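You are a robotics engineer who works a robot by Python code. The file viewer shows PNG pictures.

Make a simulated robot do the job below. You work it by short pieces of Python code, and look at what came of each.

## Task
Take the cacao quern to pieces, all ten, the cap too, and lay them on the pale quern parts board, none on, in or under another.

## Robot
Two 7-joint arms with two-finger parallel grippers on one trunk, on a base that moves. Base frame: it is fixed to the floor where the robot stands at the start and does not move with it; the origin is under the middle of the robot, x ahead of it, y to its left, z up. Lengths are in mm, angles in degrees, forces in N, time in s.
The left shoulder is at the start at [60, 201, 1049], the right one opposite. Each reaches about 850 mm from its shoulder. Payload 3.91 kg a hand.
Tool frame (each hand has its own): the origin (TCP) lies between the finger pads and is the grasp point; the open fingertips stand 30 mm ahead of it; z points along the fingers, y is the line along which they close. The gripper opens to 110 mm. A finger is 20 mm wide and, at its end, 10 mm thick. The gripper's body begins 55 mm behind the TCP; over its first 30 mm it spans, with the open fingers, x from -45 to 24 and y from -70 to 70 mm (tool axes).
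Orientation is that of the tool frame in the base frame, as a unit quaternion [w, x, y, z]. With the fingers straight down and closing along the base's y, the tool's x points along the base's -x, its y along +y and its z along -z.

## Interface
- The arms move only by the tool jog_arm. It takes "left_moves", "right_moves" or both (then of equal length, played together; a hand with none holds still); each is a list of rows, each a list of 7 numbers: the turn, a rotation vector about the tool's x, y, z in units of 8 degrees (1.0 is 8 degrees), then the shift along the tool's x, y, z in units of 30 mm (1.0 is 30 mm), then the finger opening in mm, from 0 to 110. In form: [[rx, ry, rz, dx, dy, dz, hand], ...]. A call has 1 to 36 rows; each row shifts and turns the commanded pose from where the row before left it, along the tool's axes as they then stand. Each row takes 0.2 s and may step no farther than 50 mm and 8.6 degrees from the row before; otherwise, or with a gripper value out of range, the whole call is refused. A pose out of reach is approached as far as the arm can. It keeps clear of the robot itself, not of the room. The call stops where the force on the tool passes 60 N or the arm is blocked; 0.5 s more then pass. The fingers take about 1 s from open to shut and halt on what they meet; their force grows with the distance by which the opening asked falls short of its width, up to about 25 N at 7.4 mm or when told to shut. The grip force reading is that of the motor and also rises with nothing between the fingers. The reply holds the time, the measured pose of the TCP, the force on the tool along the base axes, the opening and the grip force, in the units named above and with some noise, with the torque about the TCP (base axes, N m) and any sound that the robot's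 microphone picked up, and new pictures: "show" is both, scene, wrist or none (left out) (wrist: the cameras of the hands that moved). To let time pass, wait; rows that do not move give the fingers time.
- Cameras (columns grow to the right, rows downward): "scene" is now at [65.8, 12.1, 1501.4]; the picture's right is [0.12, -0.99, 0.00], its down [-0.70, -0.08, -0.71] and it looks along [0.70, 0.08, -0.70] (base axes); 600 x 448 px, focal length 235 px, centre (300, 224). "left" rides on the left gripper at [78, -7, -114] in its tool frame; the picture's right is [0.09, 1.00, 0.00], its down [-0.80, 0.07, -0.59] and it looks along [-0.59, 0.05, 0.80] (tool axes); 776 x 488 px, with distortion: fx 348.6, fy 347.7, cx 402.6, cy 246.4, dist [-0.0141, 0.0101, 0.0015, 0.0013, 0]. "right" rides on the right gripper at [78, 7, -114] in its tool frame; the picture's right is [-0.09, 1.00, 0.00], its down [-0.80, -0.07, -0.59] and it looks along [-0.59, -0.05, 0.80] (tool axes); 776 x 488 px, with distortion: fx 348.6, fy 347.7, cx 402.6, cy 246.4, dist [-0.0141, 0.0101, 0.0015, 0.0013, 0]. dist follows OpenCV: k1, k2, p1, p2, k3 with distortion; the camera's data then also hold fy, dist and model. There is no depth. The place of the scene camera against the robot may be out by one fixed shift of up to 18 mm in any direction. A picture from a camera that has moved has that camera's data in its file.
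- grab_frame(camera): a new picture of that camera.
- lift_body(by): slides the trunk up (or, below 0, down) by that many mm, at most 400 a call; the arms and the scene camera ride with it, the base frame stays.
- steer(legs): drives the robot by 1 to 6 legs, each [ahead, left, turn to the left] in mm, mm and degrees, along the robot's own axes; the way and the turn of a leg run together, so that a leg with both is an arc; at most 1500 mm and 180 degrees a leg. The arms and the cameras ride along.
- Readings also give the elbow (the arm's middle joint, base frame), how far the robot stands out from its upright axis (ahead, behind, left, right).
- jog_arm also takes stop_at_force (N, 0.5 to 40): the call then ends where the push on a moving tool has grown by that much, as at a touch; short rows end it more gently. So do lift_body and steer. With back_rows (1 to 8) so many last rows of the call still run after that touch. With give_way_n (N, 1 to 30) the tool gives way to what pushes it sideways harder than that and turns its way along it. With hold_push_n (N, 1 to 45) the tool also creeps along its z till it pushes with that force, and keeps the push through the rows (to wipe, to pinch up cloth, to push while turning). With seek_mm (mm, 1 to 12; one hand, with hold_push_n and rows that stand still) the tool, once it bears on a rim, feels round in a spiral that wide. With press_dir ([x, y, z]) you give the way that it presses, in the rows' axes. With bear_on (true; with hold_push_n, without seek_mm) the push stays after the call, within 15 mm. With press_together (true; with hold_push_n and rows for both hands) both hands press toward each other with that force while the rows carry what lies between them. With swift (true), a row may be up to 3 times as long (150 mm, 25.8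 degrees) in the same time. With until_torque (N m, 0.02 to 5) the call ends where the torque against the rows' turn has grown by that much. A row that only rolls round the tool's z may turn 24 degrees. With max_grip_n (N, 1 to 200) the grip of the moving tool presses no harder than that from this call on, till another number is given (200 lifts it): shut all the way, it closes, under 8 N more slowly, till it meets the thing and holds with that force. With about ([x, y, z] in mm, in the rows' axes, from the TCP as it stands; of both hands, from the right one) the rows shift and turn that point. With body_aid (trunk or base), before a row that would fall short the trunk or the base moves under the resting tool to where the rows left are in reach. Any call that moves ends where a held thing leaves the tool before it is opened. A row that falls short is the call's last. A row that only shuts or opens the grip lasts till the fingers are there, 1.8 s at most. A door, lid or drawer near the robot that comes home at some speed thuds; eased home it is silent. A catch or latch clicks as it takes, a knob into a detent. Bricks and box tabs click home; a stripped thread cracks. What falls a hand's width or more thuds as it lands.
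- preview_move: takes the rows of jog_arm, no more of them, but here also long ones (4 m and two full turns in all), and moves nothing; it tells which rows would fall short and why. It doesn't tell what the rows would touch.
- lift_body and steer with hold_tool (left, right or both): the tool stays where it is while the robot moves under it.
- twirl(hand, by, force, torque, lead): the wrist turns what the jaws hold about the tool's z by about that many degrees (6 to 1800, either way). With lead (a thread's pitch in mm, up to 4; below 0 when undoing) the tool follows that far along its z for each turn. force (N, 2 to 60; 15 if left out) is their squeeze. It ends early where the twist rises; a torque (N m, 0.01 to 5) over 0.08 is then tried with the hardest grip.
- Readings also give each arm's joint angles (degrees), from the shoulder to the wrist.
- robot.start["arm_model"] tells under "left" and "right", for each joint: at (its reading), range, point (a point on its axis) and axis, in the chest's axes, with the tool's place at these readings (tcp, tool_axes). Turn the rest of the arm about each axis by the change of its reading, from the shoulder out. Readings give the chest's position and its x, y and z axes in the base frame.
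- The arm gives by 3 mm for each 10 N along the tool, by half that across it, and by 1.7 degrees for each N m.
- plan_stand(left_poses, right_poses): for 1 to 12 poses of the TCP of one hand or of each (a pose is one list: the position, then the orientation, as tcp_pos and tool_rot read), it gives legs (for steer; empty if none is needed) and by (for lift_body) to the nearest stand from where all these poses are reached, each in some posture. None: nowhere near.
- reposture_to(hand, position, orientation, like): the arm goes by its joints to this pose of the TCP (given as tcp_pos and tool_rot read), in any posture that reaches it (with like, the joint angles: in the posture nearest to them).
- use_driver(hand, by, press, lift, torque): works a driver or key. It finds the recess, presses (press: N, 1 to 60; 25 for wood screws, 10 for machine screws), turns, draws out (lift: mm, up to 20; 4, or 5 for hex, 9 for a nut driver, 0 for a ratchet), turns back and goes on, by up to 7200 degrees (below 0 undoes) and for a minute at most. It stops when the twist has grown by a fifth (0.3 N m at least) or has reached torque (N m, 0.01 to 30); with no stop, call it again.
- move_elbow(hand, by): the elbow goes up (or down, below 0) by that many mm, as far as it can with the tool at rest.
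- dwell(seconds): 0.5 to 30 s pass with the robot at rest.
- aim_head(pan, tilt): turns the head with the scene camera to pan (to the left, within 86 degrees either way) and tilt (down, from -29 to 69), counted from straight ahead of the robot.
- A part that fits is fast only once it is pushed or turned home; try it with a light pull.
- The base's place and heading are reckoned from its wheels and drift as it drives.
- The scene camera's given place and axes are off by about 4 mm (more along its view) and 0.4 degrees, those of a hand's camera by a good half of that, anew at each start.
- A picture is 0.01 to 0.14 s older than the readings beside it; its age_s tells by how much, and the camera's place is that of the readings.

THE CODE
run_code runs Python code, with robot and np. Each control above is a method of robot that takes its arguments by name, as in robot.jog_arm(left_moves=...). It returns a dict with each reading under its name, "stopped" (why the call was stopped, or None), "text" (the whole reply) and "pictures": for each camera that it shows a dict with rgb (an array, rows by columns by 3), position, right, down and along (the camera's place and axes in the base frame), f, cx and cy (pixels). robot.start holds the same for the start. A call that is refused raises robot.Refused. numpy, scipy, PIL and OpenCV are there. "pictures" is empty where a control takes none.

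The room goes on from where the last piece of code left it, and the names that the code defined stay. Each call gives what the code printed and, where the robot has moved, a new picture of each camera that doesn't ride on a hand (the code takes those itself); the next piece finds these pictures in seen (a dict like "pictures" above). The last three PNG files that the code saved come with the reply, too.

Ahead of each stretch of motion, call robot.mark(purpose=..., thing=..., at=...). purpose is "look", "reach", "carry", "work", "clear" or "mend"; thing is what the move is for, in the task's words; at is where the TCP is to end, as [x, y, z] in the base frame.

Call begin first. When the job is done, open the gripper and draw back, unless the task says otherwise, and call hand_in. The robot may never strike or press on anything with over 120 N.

Request:
begin()

```text
The code runs in /workdir/runs/start0.
t: 0.0
left_tcp_pos: [324.9, 306.2, 1169.7]
left_tool_rot: [0.0, 0.0, 1.0, 0.0]
left_ft_force: [-0.3, -0.2, -0.5]
left_torque: [-0.01, -0.01, 0.0]
left_opening: 109.8
left_finger_force: 0.0
left_joint angles: [12.3, -8.4, 13.2, 96.8, -18.2, 91.5, 0.3]
left_elbow: [14.3, 306.9, 1366.6]
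right_tcp_pos: [307.7, 25.6, 1169.9]
right_tool_rot: [0.0, 0.0, 1.0, -0.001]
right_ft_force: [-0.8, -0.3, -0.1]
right_torque: [0.05, -0.04, 0.02]
right_opening: 109.9
right_finger_force: 0.1
right_joint angles: [-70.1, 19.9, -22.9, 88.3, -5.8, 88.2, 48.3]
right_elbow: [100.3, -210.7, 1382.9]
trunk travel left (down, up): [-493.0, 97.0]
robot x, y, heading: [2.0, -1.4, -0.2]
stands out: [370.0, 287.0, 375.0, 291.0]
chest position: [1.7, 1.3, 1048.6]
chest axes: [[1.0, 0.0, -0.0009], [0.0, 1.0, -0.0007], [0.0009, 0.0007, 1.0]]
head pan, tilt: [6.6, 44.8]
at 0 s; pictures: scene
```

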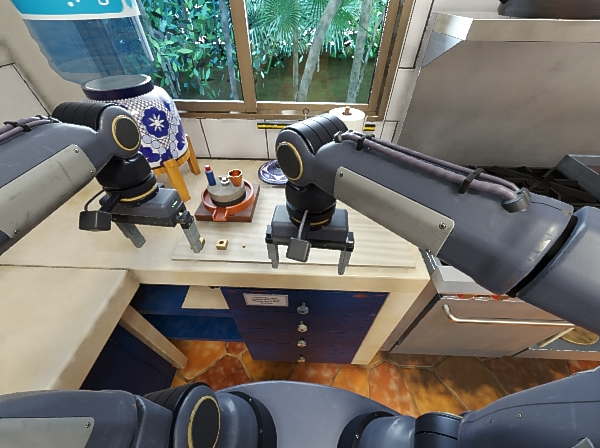

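```python
from PIL import Image
import cv2
print(robot.start.keys())
print(robot.start['arm_model'])
P={}
for c in ['scene','left','right']:
    r=robot.grab_frame(camera=c)
    P[c]=r['pictures'][c]
    print({k:v for k,v in P[c].items() if k!='rgb'})
Image.fromarray(P['scene']['rgb']).crop((150,130,450,330)).resize((1500,1000),Image.LANCZOS).save('s.png')
Image.fromarray(P['left']['rgb']).save('l.png')
Image.fromarray(P['right']['rgb']).save('r.png')
```

```text
dict_keys(['stopped', 'text', 't', 'left_tcp_pos', 'left_tool_rot', 'left_ft_force', 'left_torque', 'left_opening', 'left_finger_force', 'left_joint angles', 'left_elbow', 'right_tcp_pos', 'right_tool_rot', 'right_ft_force', 'right_torque', 'right_opening', 'right_finger_force', 'right_joint angles', 'right_elbow', 'trunk travel left (down, up)', 'robot x, y, heading', 'stands out', 'chest position', 'chest axes', 'head pan, tilt', 'pictures', 'arm_model'])
{'left': {'at': [12.26, -8.38, 13.16, 96.82, -18.16, 91.51, 0.31], 'range': [[-129.0, 129.0], [-84.0, 118.0], [-147.0, 147.0], [2.0, 152.0], [-164.0, 164.0], [-115.0, 115.0], [-172.0, 172.0]], 'point': [[59.2, 145.6, -150.8], [59.1, 200.7, 0.4], [44.5, 232.0, 95.7], [10.6, 305.3, 318.2], [110.4, 304.7, 320.9], [322.5, 303.6, 326.8], [322.6, 303.7, 256.8]], 'axis': [[-0.0008, 0.3422, 0.9396], [-0.212, 0.9182, -0.3346], [0.1432, -0.3095, -0.9401], [0.0138, 0.9504, -0.3108], [-0.9996, 0.0054, -0.0278], [0.0054, 1.0, 0.0009], [-0.0014, -0.0008, 1.0]], 'slides': [False, False, False, False, False, False, False], 'tcp': [322.8, 303.8, 121.8], 'tool_axes': [[-1.0, -0.0001, -0.0014], [-0.0001, 1.0, 0.0008], [0.0014, 0.0008, -1.0]]}, 'right': {'at': [-70.12, 19.93, -22.91, 88.25, -5.81, 88.22, 48.35], 'range': [[-129.0, 129.0], [-84.0, 118.0], [-147.0, 147.0], [2.0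, 152.0], [-164.0, 164.0], [-115.0, 115.0], [-172.0, 172.0]], 'point': [[59.2, -146.9, -151.0], [59.1, -202.2, 0.1], [70.7, -204.4, 100.8], [98.0, -209.6, 335.8], [164.2, -135.0, 332.8], [305.1, 23.6, 326.6], [305.2, 23.6, 256.6]], 'axis': [[0.0008, 0.3436, -0.9391], [-0.9405, 0.3194, 0.116], [0.115, -0.022, 0.9931], [-0.7418, 0.6631, 0.1006], [0.6639, 0.7472, -0.0296], [-0.7476, 0.6642, -0.0006], [0.0014, 0.0007, -1.0]], 'slides': [False, False, False, False, False, False, False], 'tcp': [305.4, 23.7, 121.6], 'tool_axes': [[-1.0, -0.0006, -0.0014], [-0.0006, 1.0, 0.0007], [0.0014, 0.0007, -1.0]]}}
{'position': array([  65.8,   12.1, 1501.4]), 'right': array([ 1.155e-01, -9.933e-01,  6.000e-04]), 'down': array([-0.7   , -0.0818, -0.7095]), 'along': array([ 0.7048,  0.0815, -0.7047]), 'f': 234.6, 'cx': 300.0, 'cy': 224.0, 'age_s': 0.037}
{'position': array([ 245.9,  298.9, 1283.3]), 'right': array([-8.840e-02,  9.961e-01, -6.000e-04]), 'down': array([0.8013, 0.0716, 0.594 ]), 'along': array([ 0.5917,  0.052 , -0.8044]), 'f': 348.6, 'cx': 402.6, 'cy': 246.4, 'fy': 347.7, 'dist': array([-0.0141,  0.0101,  0.0015,  0.0013,  0.    ]), 'model': 'radial', 'age_s': 0.046}
{'position': array([ 231.6,   32.9, 1283.1]), 'right': array([8.810e-02, 9.961e-01, 7.000e-04]), 'down': array([ 0.8007, -0.0712,  0.5949]), 'along': array([ 0.5925, -0.0518, -0.8039]), 'f': 348.6, 'cx': 402.6, 'cy': 246.4, 'fy': 347.7, 'dist': array([-0.0141,  0.0101,  0.0015,  0.0013,  0.    ]), 'model': 'radial', 'age_s': 0.029}
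at 0 s; pictures: s.png, l.png, r.png
```

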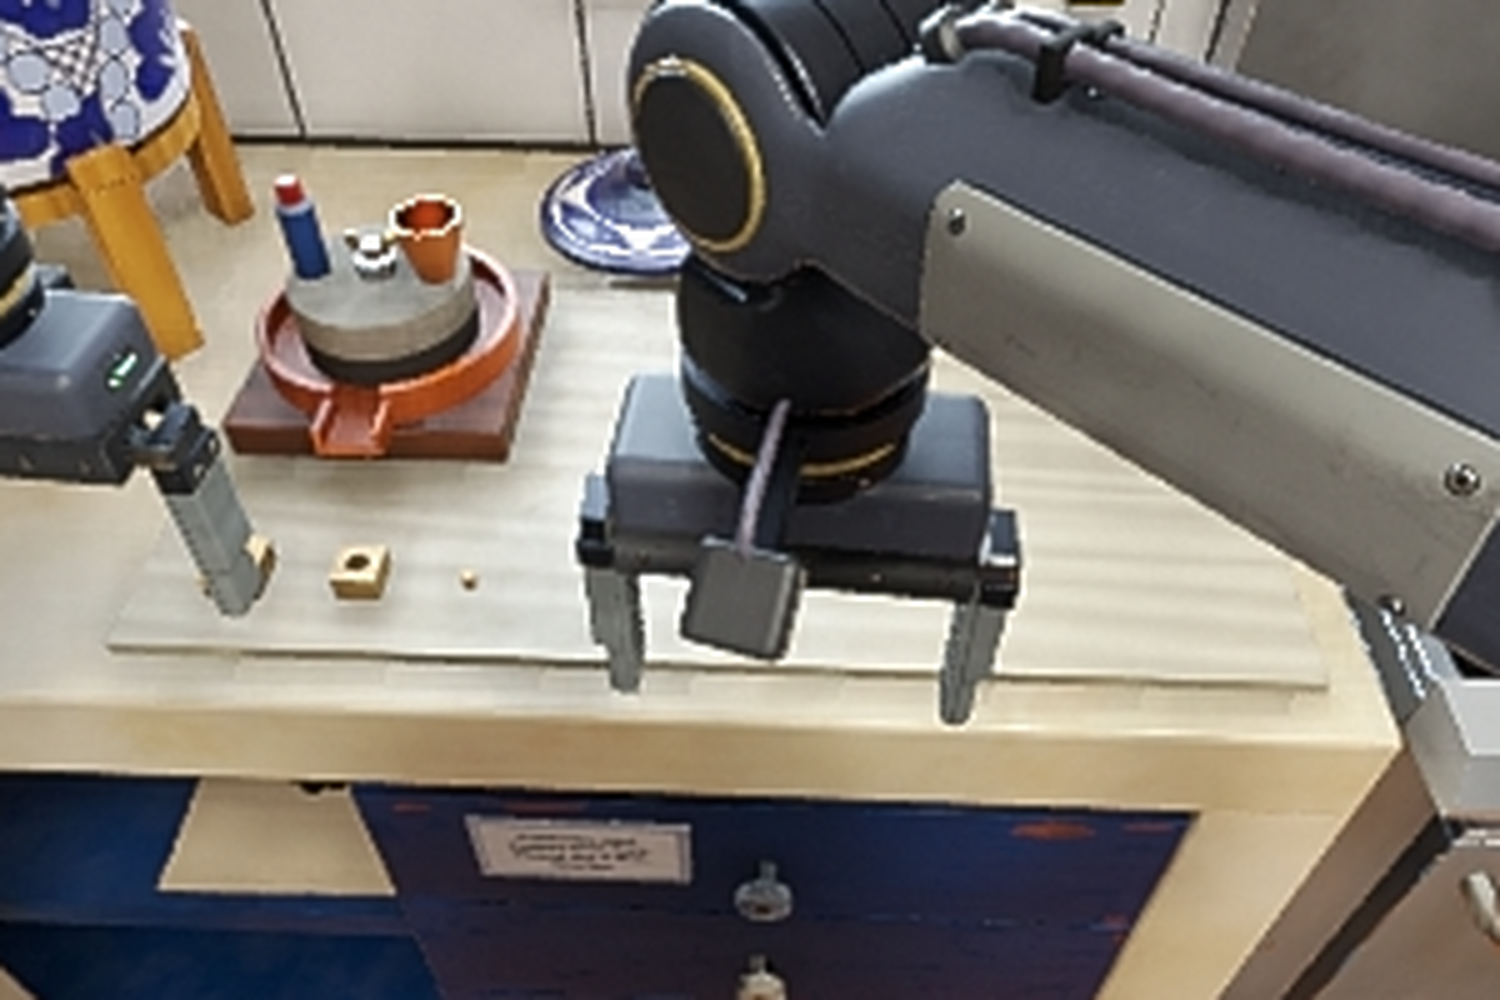

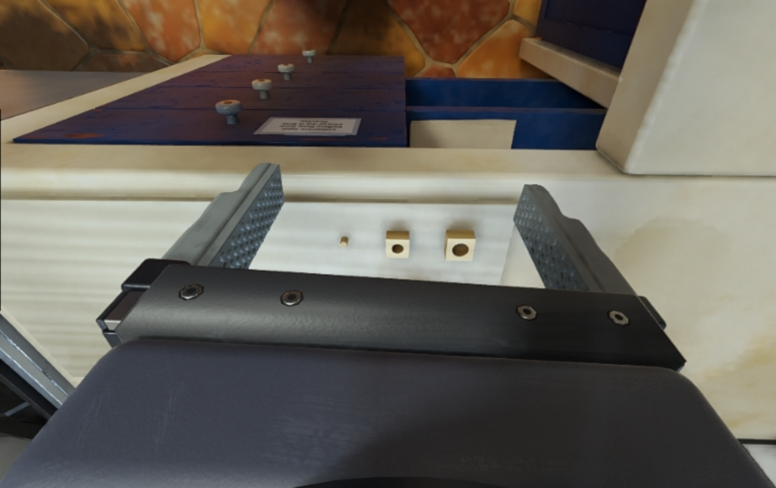

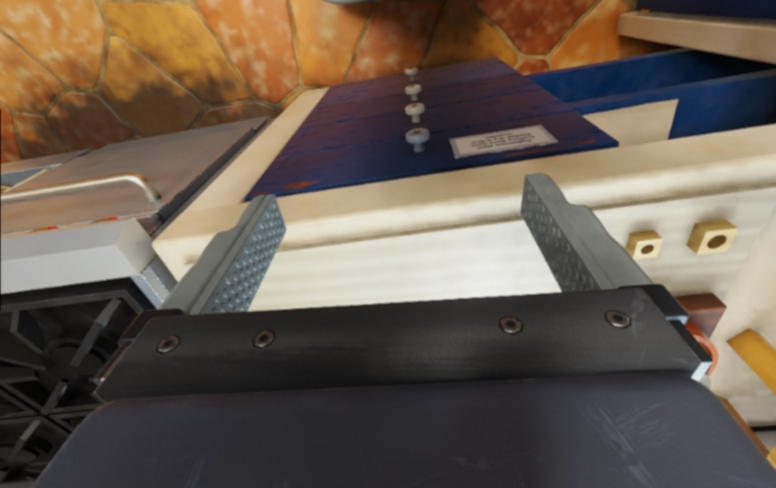

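```python
ims=[robot.grab_frame(camera='scene')['pictures']['scene']['rgb'].astype(float) for i in range(8)]
m=np.mean(ims,0).astype(np.uint8)
Image.fromarray(m).crop((185,155,275,235)).resize((1170,1040),Image.BICUBIC).save('s.png')
ims=[robot.grab_frame(camera='left')['pictures']['left']['rgb'].astype(float) for i in range(8)]
m=np.mean(ims,0).astype(np.uint8)
Image.fromarray(m).crop((240,100,380,150)).rotate(180).resize((1400,500),Image.BICUBIC).save('l.png')
Image.fromarray(m).crop((300,190,530,290)).rotate(180).resize((1380,600),Image.BICUBIC).save('l2.png')
print(robot.start['text'])
```

```text
t: 0.0
left_tcp_pos: [324.9, 306.2, 1169.7]
left_tool_rot: [0.0, 0.0, 1.0, 0.0]
left_ft_force: [-0.3, -0.2, -0.5]
left_torque: [-0.01, -0.01, 0.0]
left_opening: 109.8
left_finger_force: 0.0
left_joint angles: [12.3, -8.4, 13.2, 96.8, -18.2, 91.5, 0.3]
left_elbow: [14.3, 306.9, 1366.6]
right_tcp_pos: [307.7, 25.6, 1169.9]
right_tool_rot: [0.0, 0.0, 1.0, -0.001]
right_ft_force: [-0.8, -0.3, -0.1]
right_torque: [0.05, -0.04, 0.02]
right_opening: 109.9
right_finger_force: 0.1
right_joint angles: [-70.1, 19.9, -22.9, 88.3, -5.8, 88.2, 48.3]
right_elbow: [100.3, -210.7, 1382.9]
trunk travel left (down, up): [-493.0, 97.0]
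robot x, y, heading: [2.0, -1.4, -0.2]
stands out: [370.0, 287.0, 375.0, 291.0]
chest position: [1.7, 1.3, 1048.6]
chest axes: [[1.0, 0.0, -0.0009], [0.0, 1.0, -0.0007], [0.0009, 0.0007, 1.0]]
head pan, tilt: [6.6, 44.8]
at 0 s; pictures: s.png, l.png, l2.png
```

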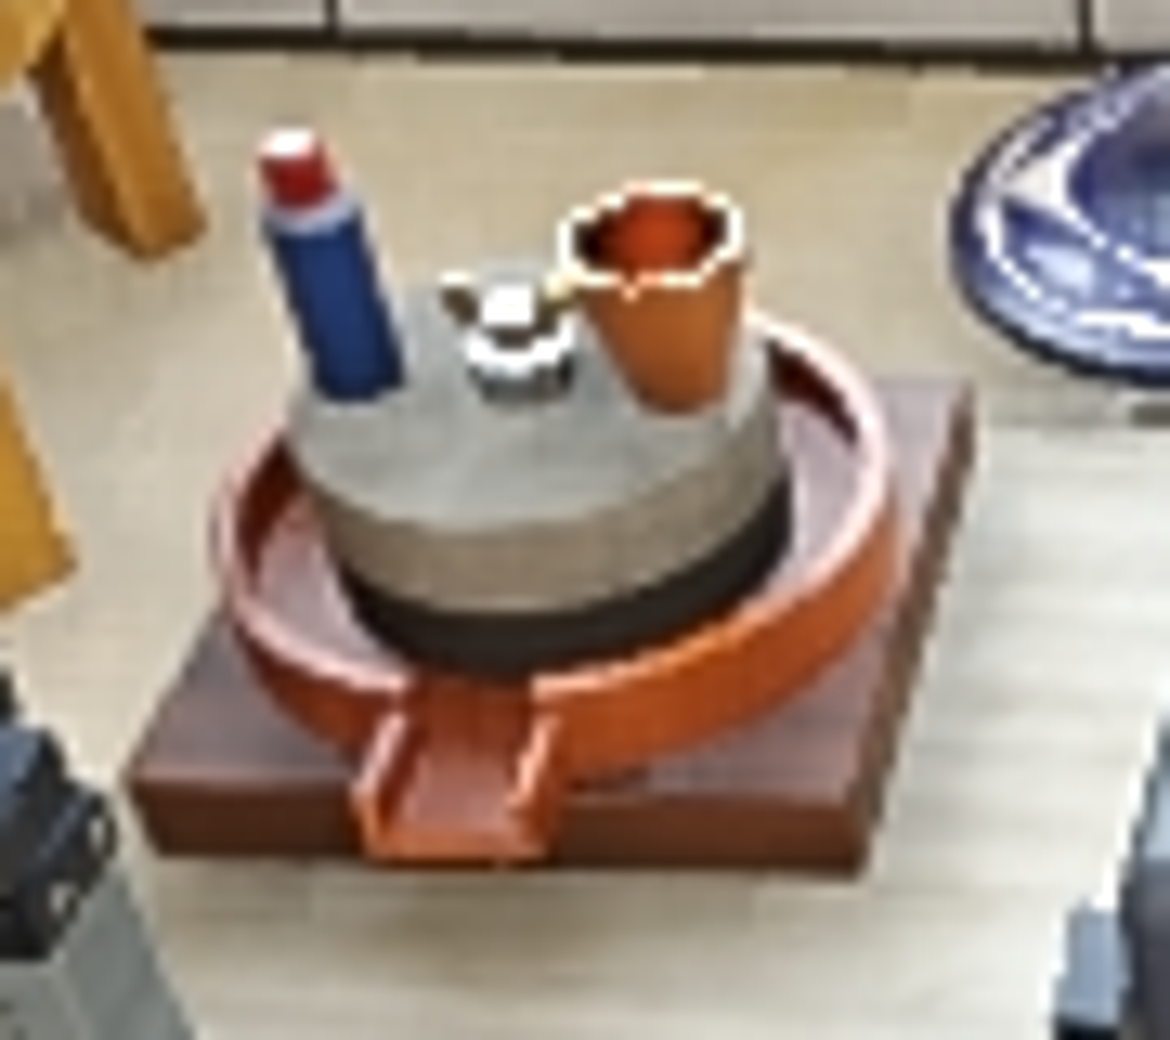

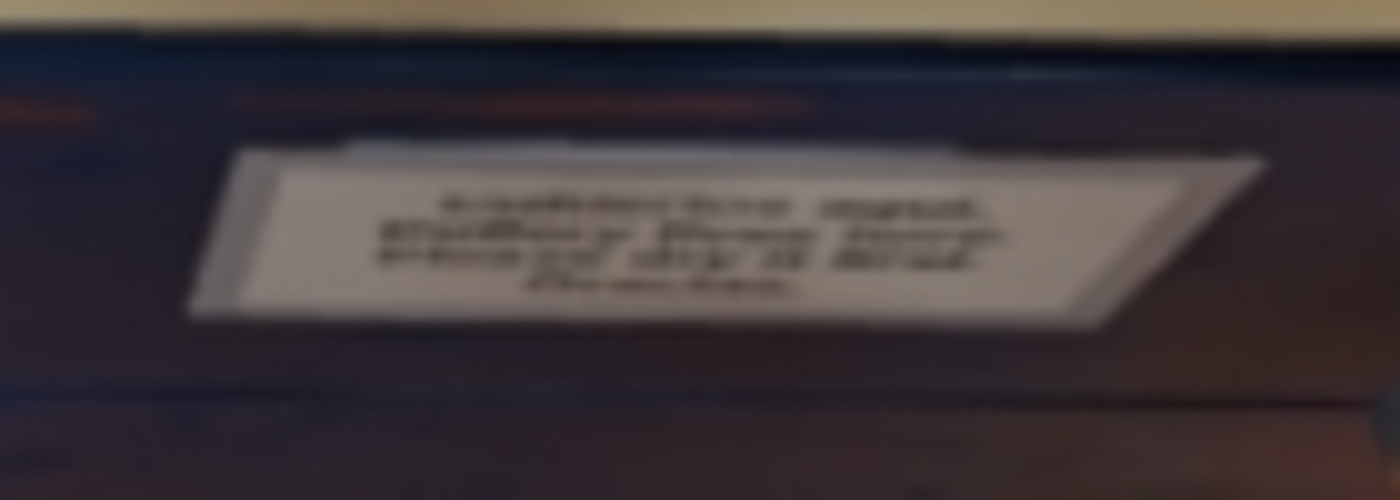

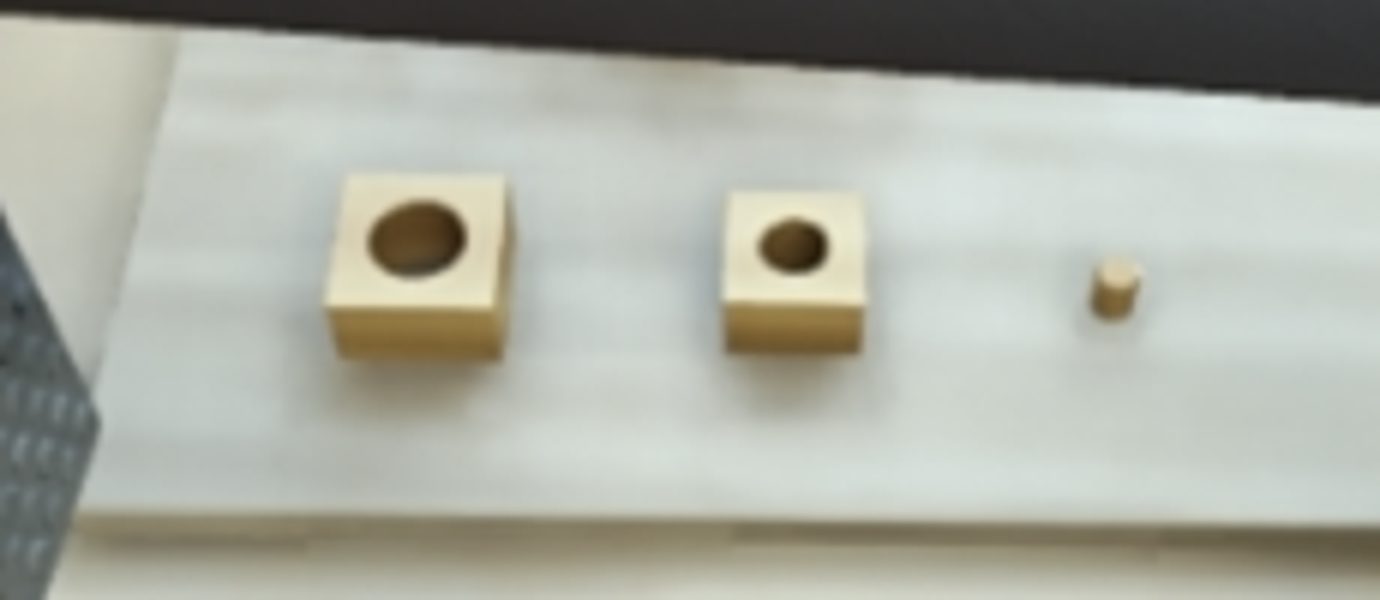

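```python
from scipy.spatial.transform import Rotation as Rot
def ray(p,u,v):
    if 'dist' in p:
        K=np.array([[p['f'],0,p['cx']],[0,p['fy'],p['cy']],[0,0,1]])
        x,y=cv2.undistortPoints(np.array([[[u,v]]],float),K,np.array(p['dist']))[0,0]
    else:
        x=(u-p['cx'])/p['f'];y=(v-p['cy'])/p['f']
    d=np.array(p['along'])+x*np.array(p['right'])+y*np.array(p['down'])
    return np.array(p['position']),d/np.linalg.norm(d)
def onz(p,u,v,z):
    o,d=ray(p,u,v);return o+d*(z-o[2])/d[2]
def proj(p,X):
    X=np.atleast_2d(np.array(X,float))-p['position']
    c=np.stack([X@p['right'],X@p['down'],X@p['along']],1)
    if 'dist' in p:
        K=np.array([[p['f'],0,p['cx']],[0,p['fy'],p['cy']],[0,0,1]])
        return cv2.projectPoints(c,np.zeros(3),np.zeros(3),K,np.array(p['dist']))[0][:,0]
    return np.stack([p['cx']+p['f']*c[:,0]/c[:,2],p['cy']+p['f']*c[:,1]/c[:,2]],1)
def tri(obs):
    A=np.zeros((3,3));b=np.zeros(3);R=[]
    for p,u,v in obs:
        o,d=ray(p,u,v);M=np.eye(3)-np.outer(d,d);A+=M;b+=M@o;R.append((o,M))
    X=np.linalg.solve(A,b)
    return X.round(1),[round(float(np.linalg.norm(M@(X-o))),1) for o,M in R]
P0=dict(P)
print('big hole',tri([(P['left'],460.3,250.3),(P['right'],716,241)]))
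print('small hole',tri([(P['left'],397.7,249),(P['right'],647.5,249)]),tri([(P['left'],397.7,249),(P['right'],647.5,249),(P['scene'],221.7,242.6)]))
def crop(p,box,s,name,grid=10,rot=False):
    im=Image.fromarray(p['rgb'] if isinstance(p,dict) else p).crop(box)
    im=im.resize((im.width*s,im.height*s),Image.BICUBIC)
    a=np.array(im).copy()
    if grid:
        for u in range((box[0]//grid+1)*grid,box[2],grid):
            x=int((u-box[0]+.5)*s);cv2.line(a,(x,0),(x,8),(255,255,0),1);cv2.putText(a,str(u),(x-12,20),0,.4,(255,255,0),1)
        for v in range((box[1]//grid+1)*grid,box[3],grid):
            y=int((v-box[1]+.5)*s);cv2.line(a,(0,y),(8,y),(255,255,0),1);cv2.putText(a,str(v),(10,y+4),0,.4,(255,255,0),1)
    if rot:a=a[::-1,::-1]
    Image.fromarray(a).save(name)
crop(P['right'],(600,190,776,400),5,'r.png')
crop(P['scene'],(160,150,440,290),5,'s.png')
```

```text
big hole (array([509.1, 394.9, 932.9]), [4.7, 4.7])
small hole (array([514.8, 315.5, 932.4]), [4.9, 4.9]) (array([516.6, 315.2, 933.2]), [6.9, 2.9, 4.1])
at 0 s; pictures: r.png, s.png
```

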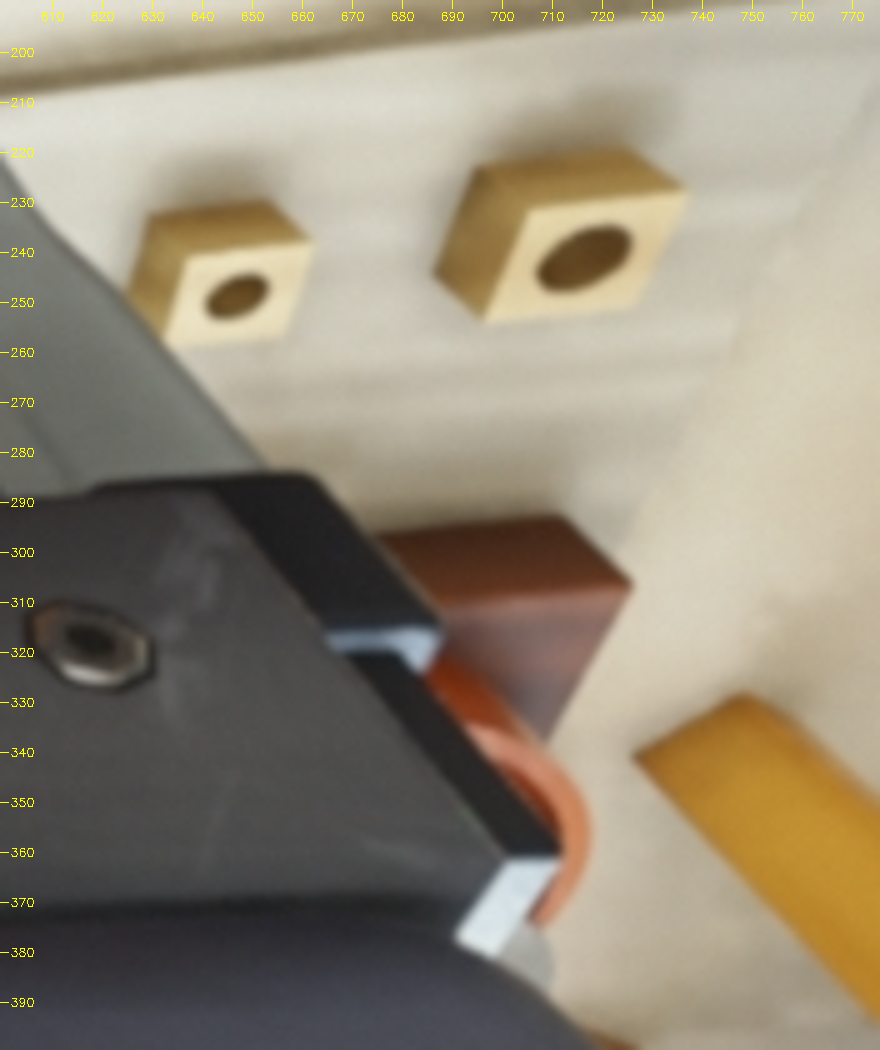

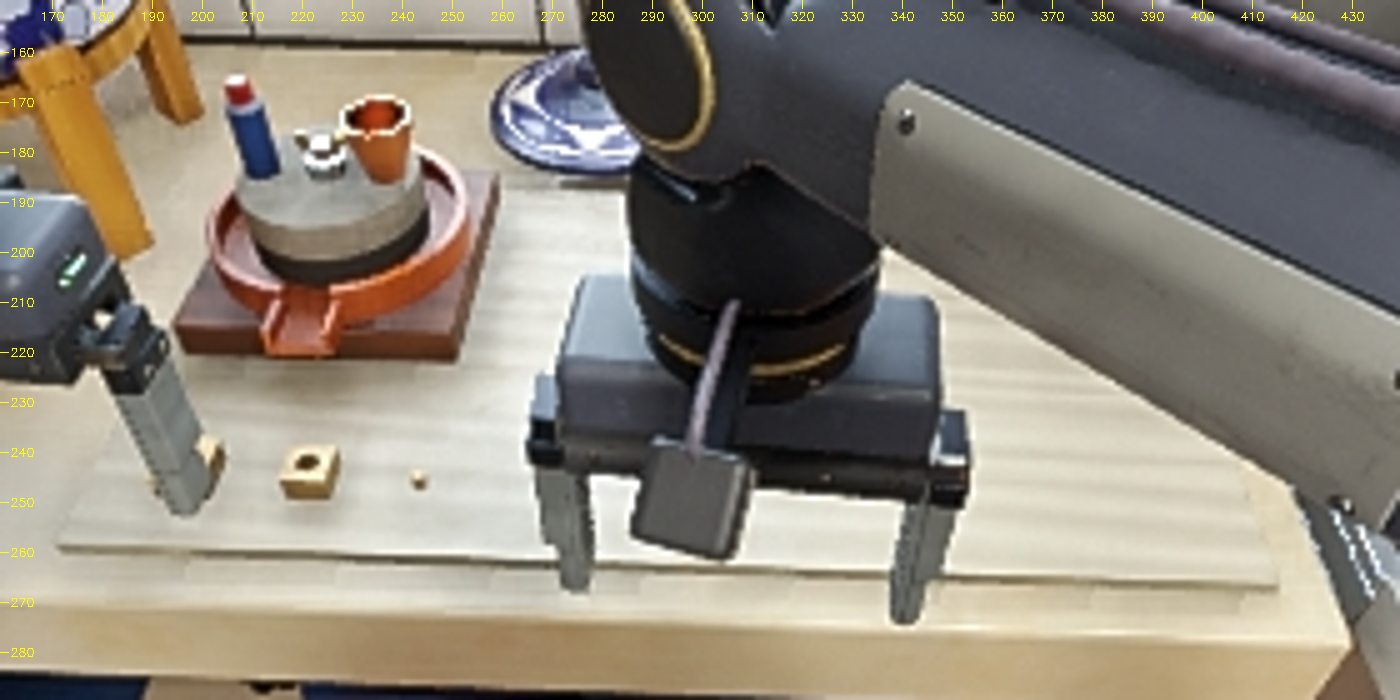

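```python
S=P['scene']
print('base corner top',tri([(P['right'],725.5,306.3),(S,194.3,214.3)]),'bottom',tri([(P['right'],711.5,293),(S,196.7,220.3)]))
print('board corner',tri([(P['left'],517,203.7),(S,171.2,258.6)]))
for z in (905,912):
  print(z)
  for n,(u,v) in dict(FL=(171.2,258.6),FR=(415,265.7),back=(270,188),right=(408,242),baseFL=(196.7,220.3),baseFR=(251,222),peg=(243.3,246.5),leg=(187,199),cFR=(429,278)).items():
    print(n,onz(S,u,v,z).round())
for n,(u,v,z) in dict(tFL=(194.3,214.3,937),tFR=(250,216.3,937),tBR=(259.3,183.5,937),nut=(223.5,178,1040),cap=(207,165.5,1090),hop=(235,172.5,1070),gripb=(212,184,1015)).items():
    print(n,onz(S,u,v,z).round())
Image.fromarray(S['rgb']).resize((1500,1120),Image.BICUBIC).save('s.png')
```

```text
base corner top (array([631.8, 455.3, 938.7]), [1.3, 1.3]) bottom (array([629.1, 453. , 913.3]), [0.4, 0.4])
board corner (array([438.9, 446.5, 930.2]), [6.0, 6.0])
905
FL [462. 465. 905.]
FR [ 523. -289.  905.]
back [864. 233. 905.]
right [ 619. -288.  905.]
baseFL [637. 459. 905.]
baseFR [652. 259. 905.]
peg [536. 254. 905.]
leg [752. 551. 905.]
cFR [ 483. -320.  905.]
912
FL [458. 460. 912.]
FR [ 518. -286.  912.]
back [855. 231. 912.]
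right [ 613. -285.  912.]
baseFL [631. 454. 912.]
baseFR [645. 256. 912.]
peg [531. 251. 912.]
leg [744. 545. 912.]
cFR [ 478. -316.  912.]
tFL [635. 457. 937.]
tFR [648. 257. 937.]
tBR [847. 272. 937.]
nut [ 722.  356. 1040.]
cap [ 715.  398. 1090.]
hop [ 715.  306. 1070.]
gripb [ 716.  402. 1015.]
at 0 s; pictures: s.png
```

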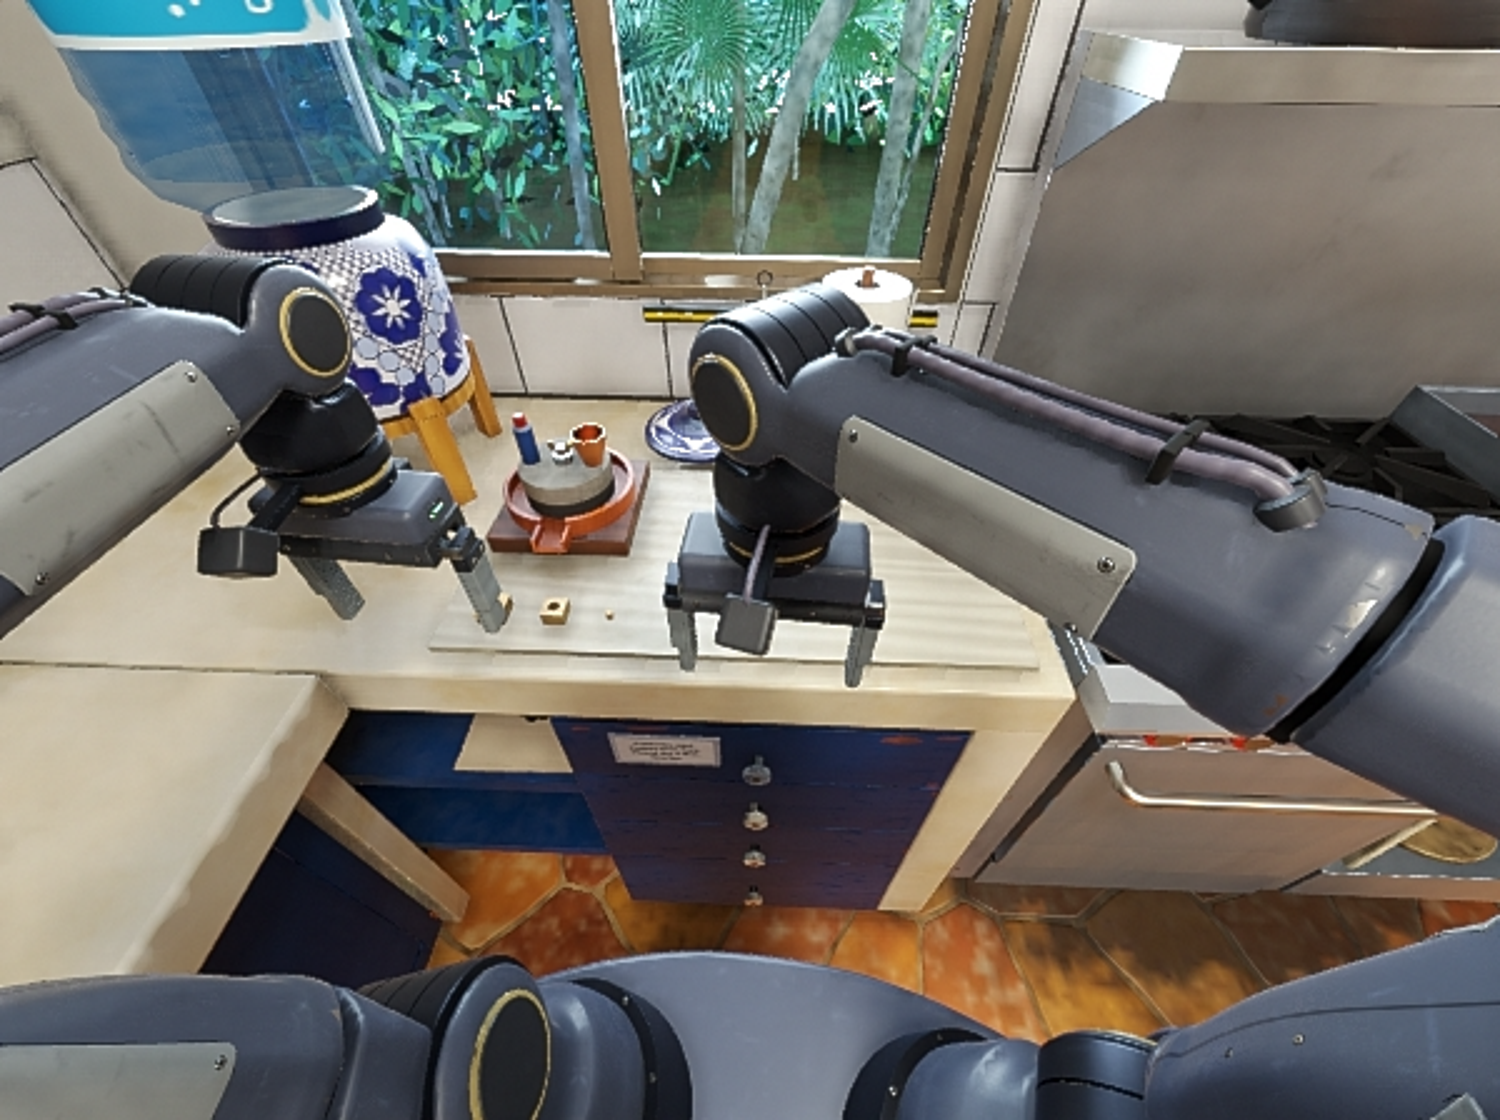

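```python
L=P['left'];R_=P['right']
print('knob1',tri([(L,229,106),(R_,417,133),(S,302.7,310)]))
print('knob2',tri([(L,262,84),(R_,414,108),(S,302.3,328)]))
print('knob4',tri([(L,309,53),(R_,411,71),(S,302,360)]))
print('counter inner corner',onz(S,128,270,905),onz(L,625,175,905), 'left counter edge',onz(S,52,388,905),onz(L,690,0,905))
print('drawer bottom', tri([(L,404,57),(R_,497,59),(S,253,359)]))
print('left plinth',tri([(L,521,45),(R_,620,18),(S,187,358)]))
for z in (200,300,400):print('base front',onz(R_,350,3,z))
q=[0,0,1,0]
print(robot.plan_stand(left_poses=[[740,365,1200]+q,[740,365,950]+q,[740,410,1180]+q,[780,365,1100]+q,[600,-50,940]+q,[750,130,940]+q]))
print(robot.plan_stand(left_poses=[[740,365,1200]+q,[740,365,950]+q,[740,410,1180]+q],right_poses=[[740,310,1150]+q,[740,280,960]+q,[700,-200,940]+q]))
```

```text
knob1 (array([416.8,  43.1, 730.8]), [7.4, 3.3, 7.3])
knob2 (array([417.2,  43.1, 577.1]), [8.5, 4.2, 7.0])
knob4 (array([417.8,  43.3, 171.3]), [9.3, 4.1, 5.5])
counter inner corner [406.90510853 572.793234   905.        ] [396.61383679 573.86220651 905.        ] left counter edge [112.14860517 545.46697368 905.        ] [229.90440979 552.36507152 905.        ]
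drawer bottom (array([421.4, 313.5,  65.5]), [11.6, 7.7, 4.0])
left plinth (array([349. , 629.1, 159.5]), [15.6, 15.0, 17.7])
base front [ 243.88964206 -103.03141213  200.        ]
base front [242.75496917 -90.48119404 300.        ]
base front [241.62029628 -77.93097595 400.        ]
{'stopped': None, 'text': 'legs: [[75.0, 225.0, 0.0], [0.0, 0.0, -60.0]]\nby: 0.0', 'legs': [[75.0, 225.0, 0.0], [0.0, 0.0, -60.0]], 'by': 0.0, 'pictures': {}}
{'stopped': None, 'text': 'legs: None\nby: None', 'legs': None, 'by': None, 'pictures': {}}
at 0 s; pictures: scene
```

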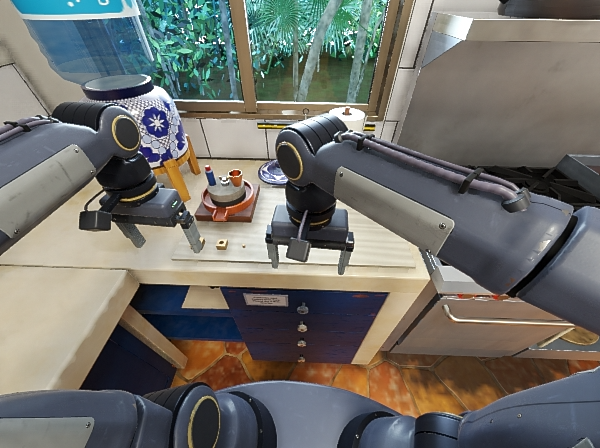

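```python
from scipy.optimize import least_squares
AM=robot.start['arm_model']
def fk(h,q,allp=False):
    m=AM[h];R=np.eye(3);t=np.zeros(3);pts=[]
    for i in range(7):
        p=np.array(m['point'][i]);a=np.array(m['axis'][i]);a=a/np.linalg.norm(a)
        pts.append(R@p+t)
        Ri=Rot.from_rotvec(a*np.radians(q[i]-m['at'][i])).as_matrix()
        t=t+R@(p-Ri@p);R=R@Ri
    T=R@np.array(m['tcp'])+t;A=R@np.array(m['tool_axes']).T
    return (T,A,pts) if allp else (T,A)
def Rz(a):return Rot.from_euler('z',a,degrees=True).as_matrix()
def Ry(a):return Rot.from_euler('y',a,degrees=True).as_matrix()
def Rx(a):return Rot.from_euler('x',a,degrees=True).as_matrix()
D0=np.diag([-1.,1,-1])
def ori(yaw=0,lean=0,roll=0):
    # lean>0: fingers point forward (along the yawed x)
    return Rz(yaw)@Rx(roll)@Ry(-lean)@D0
def ik(h,pos,R,base,q0=None):
    bx,by,hd,cz=base
    p=Rz(-hd)@(np.array(pos,float)-[bx,by,cz]);Rt=Rz(-hd)@R
    m=AM[h];q0=np.array(m['at'] if q0 is None else q0,float);rg=np.array(m['range'])
    def f(q):
        T,A=fk(h,q)
        return np.r_[T-p,300*Rot.from_matrix(A@Rt.T).as_rotvec(),0.01*(q-q0)]
    s=least_squares(f,np.clip(q0,rg[:,0]+1.1,rg[:,1]-1.1),bounds=(rg[:,0]+1,rg[:,1]-1))
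    return s.x.round(0),round(float(np.linalg.norm(s.fun[:6])),1)
for base in [(125,220,8,1140),(125,220,5,1140)]:
  print(base)
  for h,pos,R in [('left',(735,410,1190),ori()),('left',(740,365,1050),ori()),('left',(740,440,960),ori()),('left',(740,220,935),ori()),('right',(740,315,1150),ori(30)),('right',(740,365,1050),ori(30)),('right',(740,290,960),ori()),('right',(740,290,1100),ori()),('right',(700,-150,940),ori())]:
    print(h,pos,*ik(h,pos,R,base))
```

```text
(125, 220, 8, 1140)
left (735, 410, 1190) [-15.  59.   8.  26. -26. 102.   8.] 0.0
left (740, 365, 1050) [-14.  63.   8.  46. -27.  80.  17.] 0.0
left (740, 440, 960) [ -4.  65.   7.  52. -28.  68.  11.] 0.0
left (740, 220, 935) [-24.  82.   7.  35. -26.  73.  27.] 0.0
right (740, 315, 1150) [-29.  68. -17.  22.  -3.  98.  -1.] 0.0
right (740, 365, 1050) [-29.  78. -16.  23.  -3.  88.   3.] 0.0
right (740, 290, 960) [-26.  71. -19.  50.  -1.  67.  27.] 0.0
right (740, 290, 1100) [-29.  64. -20.  39.  -1.  85.  27.] 0.0
right (700, -150, 940) [ 14.  47. -22.  74.  -3.  52. -18.] 0.0
(125, 220, 5, 1140)
left (735, 410, 1190) [-12.  54.   9.  33. -26.  99.  10.] 0.0
left (740, 365, 1050) [-11.  59.   8.  51. -27.  78.  18.] 0.0
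left (740, 440, 960) [ -1.  62.   7.  56. -28.  66.  12.] 0.0
left (740, 220, 935) [-21.  79.   6.  41. -26.  71.  29.] 0.0
right (740, 315, 1150) [-29.  76. -17.   7.  -2. 106.  -1.] 0.0
right (740, 365, 1050) [-30.  85. -16.  10.  -1.  95.   2.] 0.0
right (740, 290, 960) [-27.  75. -18.  45.  -1.  69.  27.] 0.0
right (740, 290, 1100) [-30.  68. -19.  33.  -1.  88.  27.] 0.0
right (700, -150, 940) [ 11.  49. -21.  71.  -4.  53. -17.] 0.0
at 0 s; pictures: none, as the robot has not moved
```

```python
robot.mark(purpose='reach',thing='cacao quern',at=[404,568,1250])
r=robot.steer(legs=[[136,210,8.2]])
print(r['text'])
S1=r['pictures']['scene']
r=robot.lift_body(by=80)
print(r['text'])
ST=r
def snap(c,n=1):
    ps=[robot.grab_frame(camera=c) for i in range(n)]
    p=dict(ps[-1]['pictures'][c])
    if n>1:
        p['rgb']=np.mean([q['pictures'][c]['rgb'].astype(float) for q in ps],0).round().astype(np.uint8)
        for k in ('position','right','down','along'):p[k]=np.mean([q['pictures'][c][k] for q in ps],0)
    return p
S2=snap('scene',4);L2=snap('left',4);R2=snap('right',4)
Image.fromarray(np.vstack([L2['rgb'][::-1,::-1],R2['rgb'][::-1,::-1]])).save('lr.png')
u,v=proj(S1,[740,365,1000])[0].astype(int)
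crop(S1,(u-50,v-45,u+50,v+50),11,'s.png')
```

```text
t: 1.9
left_tcp_pos: [398.6, 571.1, 1170.4]
left_tool_rot: [0.0, -0.074, 0.997, -0.001]
left_ft_force: [0.2, 0.1, 0.2]
left_torque: [0.03, -0.01, 0.02]
left_opening: 109.8
left_finger_force: 0.0
left_joint angles: [12.2, -8.5, 13.3, 96.9, -18.1, 91.6, 0.4]
left_elbow: [90.3, 525.4, 1365.5]
right_tcp_pos: [423.9, 291.3, 1170.4]
right_tool_rot: [0.001, -0.076, 0.997, 0.0]
right_ft_force: [0.0, -0.7, 0.1]
right_torque: [0.02, 0.01, 0.01]
right_opening: 109.9
right_finger_force: 0.1
right_joint angles: [-70.2, 19.7, -22.9, 88.4, -5.9, 88.3, 48.4]
right_elbow: [254.3, 32.2, 1384.0]
trunk travel left (down, up): [-493.0, 97.0]
robot x, y, heading: [123.2, 221.1, 8.8]
stands out: [368.0, 287.0, 373.0, 292.0]
chest position: [126.4, 222.1, 1050.0]
chest axes: [[0.9886, 0.1505, -0.0003], [-0.1505, 0.9886, 0.0002], [0.0003, -0.0002, 1.0]]
head pan, tilt: [6.6, 44.8]
t: 3.4
left_tcp_pos: [400.3, 573.2, 1247.9]
left_tool_rot: [-0.001, -0.075, 0.997, -0.002]
left_ft_force: [0.3, 0.6, 0.3]
left_torque: [0.01, -0.02, -0.02]
left_opening: 109.8
left_finger_force: 0.1
left_joint angles: [12.2, -8.4, 13.1, 96.8, -18.1, 91.7, 0.4]
left_elbow: [87.5, 526.6, 1445.2]
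right_tcp_pos: [424.8, 292.4, 1249.5]
right_tool_rot: [0.0, -0.076, 0.997, -0.001]
right_ft_force: [0.4, 0.4, -0.2]
right_torque: [0.0, -0.03, 0.03]
right_opening: 109.9
right_finger_force: 0.0
right_joint angles: [-70.1, 19.9, -22.9, 88.3, -5.8, 88.3, 48.3]
right_elbow: [252.6, 29.3, 1464.3]
trunk travel left (down, up): [-573.0, 17.0]
robot x, y, heading: [123.2, 221.0, 8.7]
stands out: [370.0, 287.0, 375.0, 291.0]
chest position: [125.8, 223.0, 1129.6]
chest axes: [[0.9886, 0.1503, -0.001], [-0.1503, 0.9886, -0.0007], [0.0008, 0.0009, 1.0]]
head pan, tilt: [6.6, 44.8]
at 3 s; pictures: scene, lr.png, s.png
```

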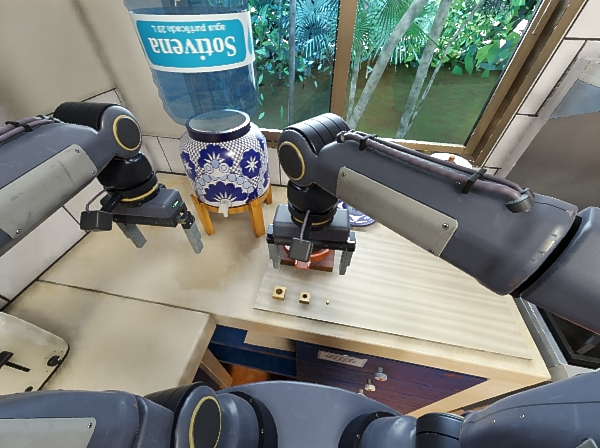

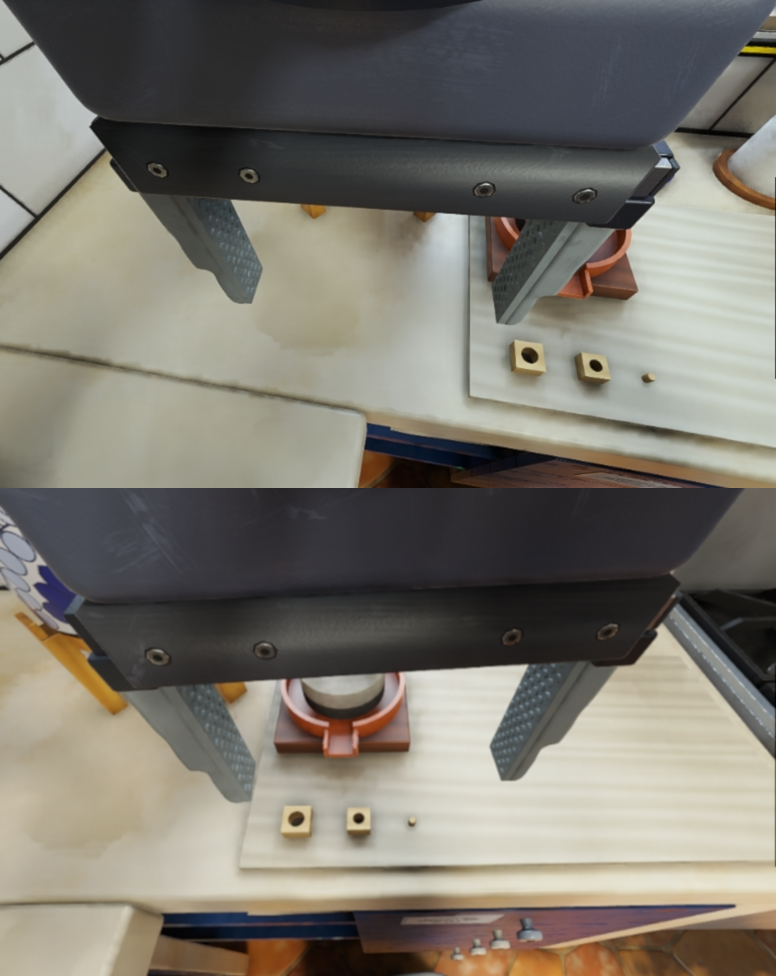

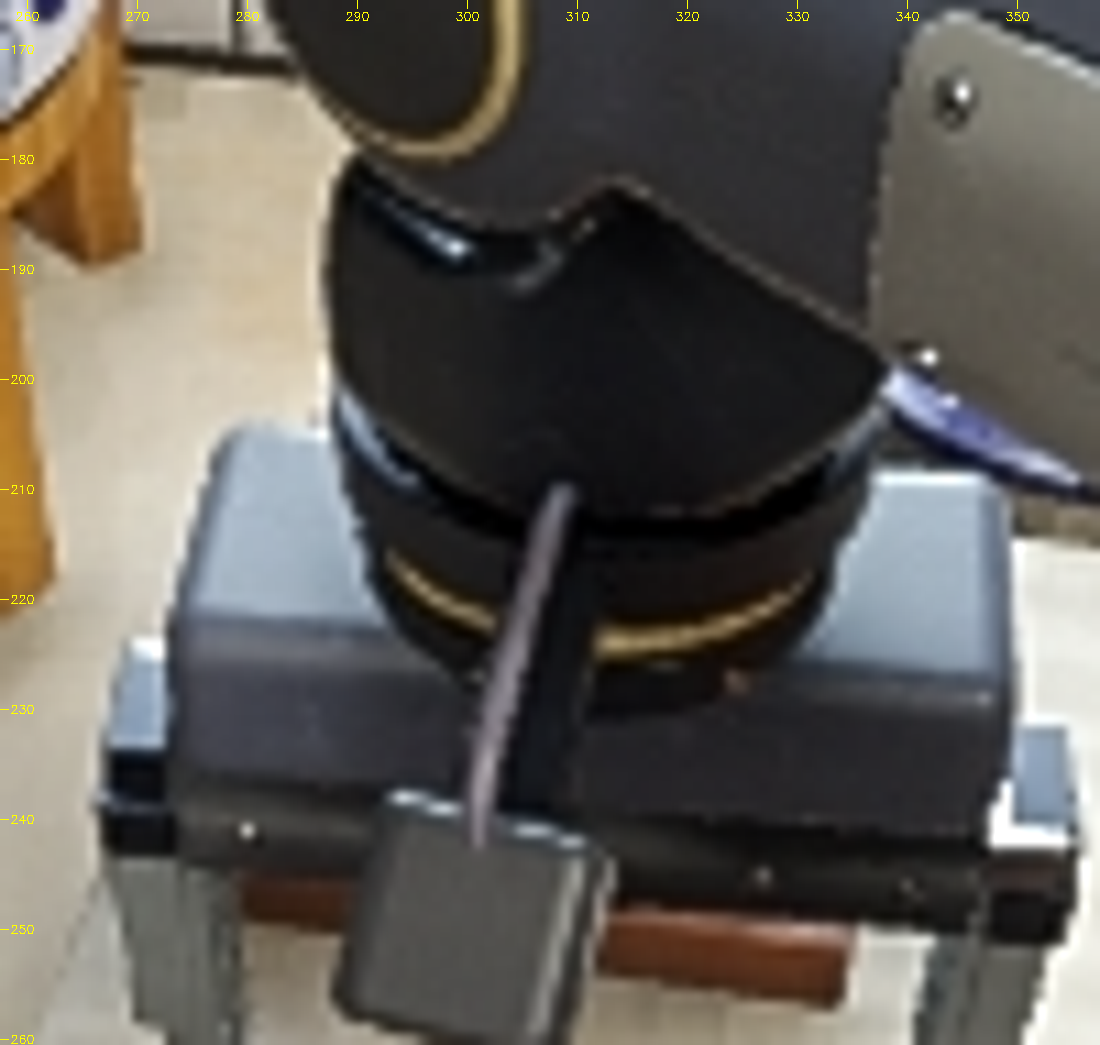

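```python
from scipy.spatial.transform import Slerp
def q2R(q):return Rot.from_quat([q[1],q[2],q[3],q[0]]).as_matrix()
def read(n=3):
    rs=[robot.grab_frame(camera='scene') for i in range(n)]
    return rs
r=robot.grab_frame(camera='scene');print(r.keys())
def pose(h,r=None):
    r=ST if r is None else r
    return np.array(r[h+'_tcp_pos'],float),q2R(r[h+'_tool_rot'])
GR={'left':110.,'right':110.}
def dense(p0,R0,g0,wps,blend=30):
    # wps: (pos,R,grip); corners are rounded
    Ps=[np.array(p0,float)];Rs=[R0];Gs=[g0]
    for w in wps:
        Ps.append(Ps[-1] if w[0] is None else np.array(w[0],float));Rs.append(Rs[-1] if w[1] is None else w[1]);Gs.append(Gs[-1] if len(w)<3 or w[2] is None else w[2])
    seg=[max(np.linalg.norm(Ps[i+1]-Ps[i]),np.degrees(Rot.from_matrix(Rs[i].T@Rs[i+1]).magnitude())*5.6,1e-3) for i in range(len(wps))]
    s=np.r_[0,np.cumsum(seg)];sl=Slerp(s,Rot.from_matrix(Rs));Ps=np.array(Ps)
    lin=lambda t:np.array([np.interp(t,s,Ps[:,k]) for k in range(3)])
    def f(u):
        t=min(max(u,0),1)*s[-1];p=lin(t)
        for i in range(1,len(s)-1):
            b=min(blend,seg[i-1]/2,seg[i]/2)
            if b>0 and abs(t-s[i])<b:
                w=(t-s[i]+b)/(2*b);p=(1-w)**2*lin(s[i]-b)+2*w*(1-w)*Ps[i]+w*w*lin(s[i]+b)
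        return p,sl(t).as_matrix(),float(np.interp(t,s,Gs))
    return f,s[-1]
def profile(Ltot,v):
    n=max(1,int(np.ceil(Ltot/v)))
    while True:
        w=np.ones(n)
        if n>=3:w[0]=.45;w[-1]=.35
        if n>=6:w[1]=.85;w[-2]=.7
        if Ltot/w.sum()<=v:return np.cumsum(w)/w.sum()
        n+=1
def mkrows(p0,R0,f,us):
    rows=[];p,R=p0,R0
    for u in us:
        p1,R1,g=f(u)
        rows.append([float(x) for x in np.r_[np.degrees(Rot.from_matrix(R.T@R1).as_rotvec())/8,R.T@(p1-p)/30,g]]);p,R=p1,R1
    return rows
def plan(left=None,right=None,v=44,blend=30):
    F={}
    for h,w in (('left',left),('right',right)):
        if w:
            p0,R0=pose(h);F[h]=(p0,R0)+dense(p0,R0,GR[h],w,blend)
    us=profile(max(x[3] for x in F.values()),v)
    return {h+'_moves':mkrows(x[0],x[1],x[2],us) for h,x in F.items()}
def brief(r,hs=('left','right')):
    for h in hs:
        p,R=pose(h,r);e=Rot.from_matrix(R@D0).as_euler('ZXY',degrees=True)*[1,1,-1]
        print(f"t={r['t']} {h} p={p} yaw,roll,lean={e.round(1)} F={r[h+'_ft_force']} T={r[h+'_torque']} open={r[h+'_opening']} gf={r[h+'_finger_force']}")
    known=('t:','left_','right_','trunk travel','robot x','stands out','chest','head pan')
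    ex=[l for l in r['text'].split('\n') if (not l.startswith(known)) or 'mean' in l]
    if ex or r['stopped']:print('  >>',r['stopped'],ex)
def jog(mv,**kw):
    global ST
    r=robot.jog_arm(**mv,**kw);ST=r
    for k in mv:GR[k[:-6]]=mv[k][-1][6]
    brief(r,[k[:-6] for k in mv]);return r
def go(left=None,right=None,v=44,blend=30,still=0,**kw):
    mv=plan(left,right,v,blend)
    for k in mv:mv[k]+=[[0]*6+[mv[k][-1][6]]]*still
    return jog(mv,**kw)
def prev(left=None,right=None,v=44):
    print(robot.preview_move(**plan(left,right,v))['text'])
w=[((670,275,1160),ori(35),95)]
prev(right=w)
robot.mark(purpose='reach',thing='hopper of the quern',at=[740,318,1065])
go(right=w)
R3=snap('right',4);S3=snap('scene',4)
Image.fromarray(R3['rgb']).save('r.png')
crop(R3,(220,60,600,320),4,'r2.png',20)
```

```text
dict_keys(['stopped', 'text', 'taken', 'pictures'])
every row is in reach
t=6.4 right p=[ 669.6  274.1 1162.6] yaw,roll,lean=[35.  -0.   0.1] F=[-0.9, -0.2, 0.0] T=[0.02, 0.01, 0.03] open=94.4 gf=0.0
  >> None ["right joints allow a turn about the tool's z of: [200.0, -180.0]"]
at 6 s; pictures: scene, r.png, r2.png
```

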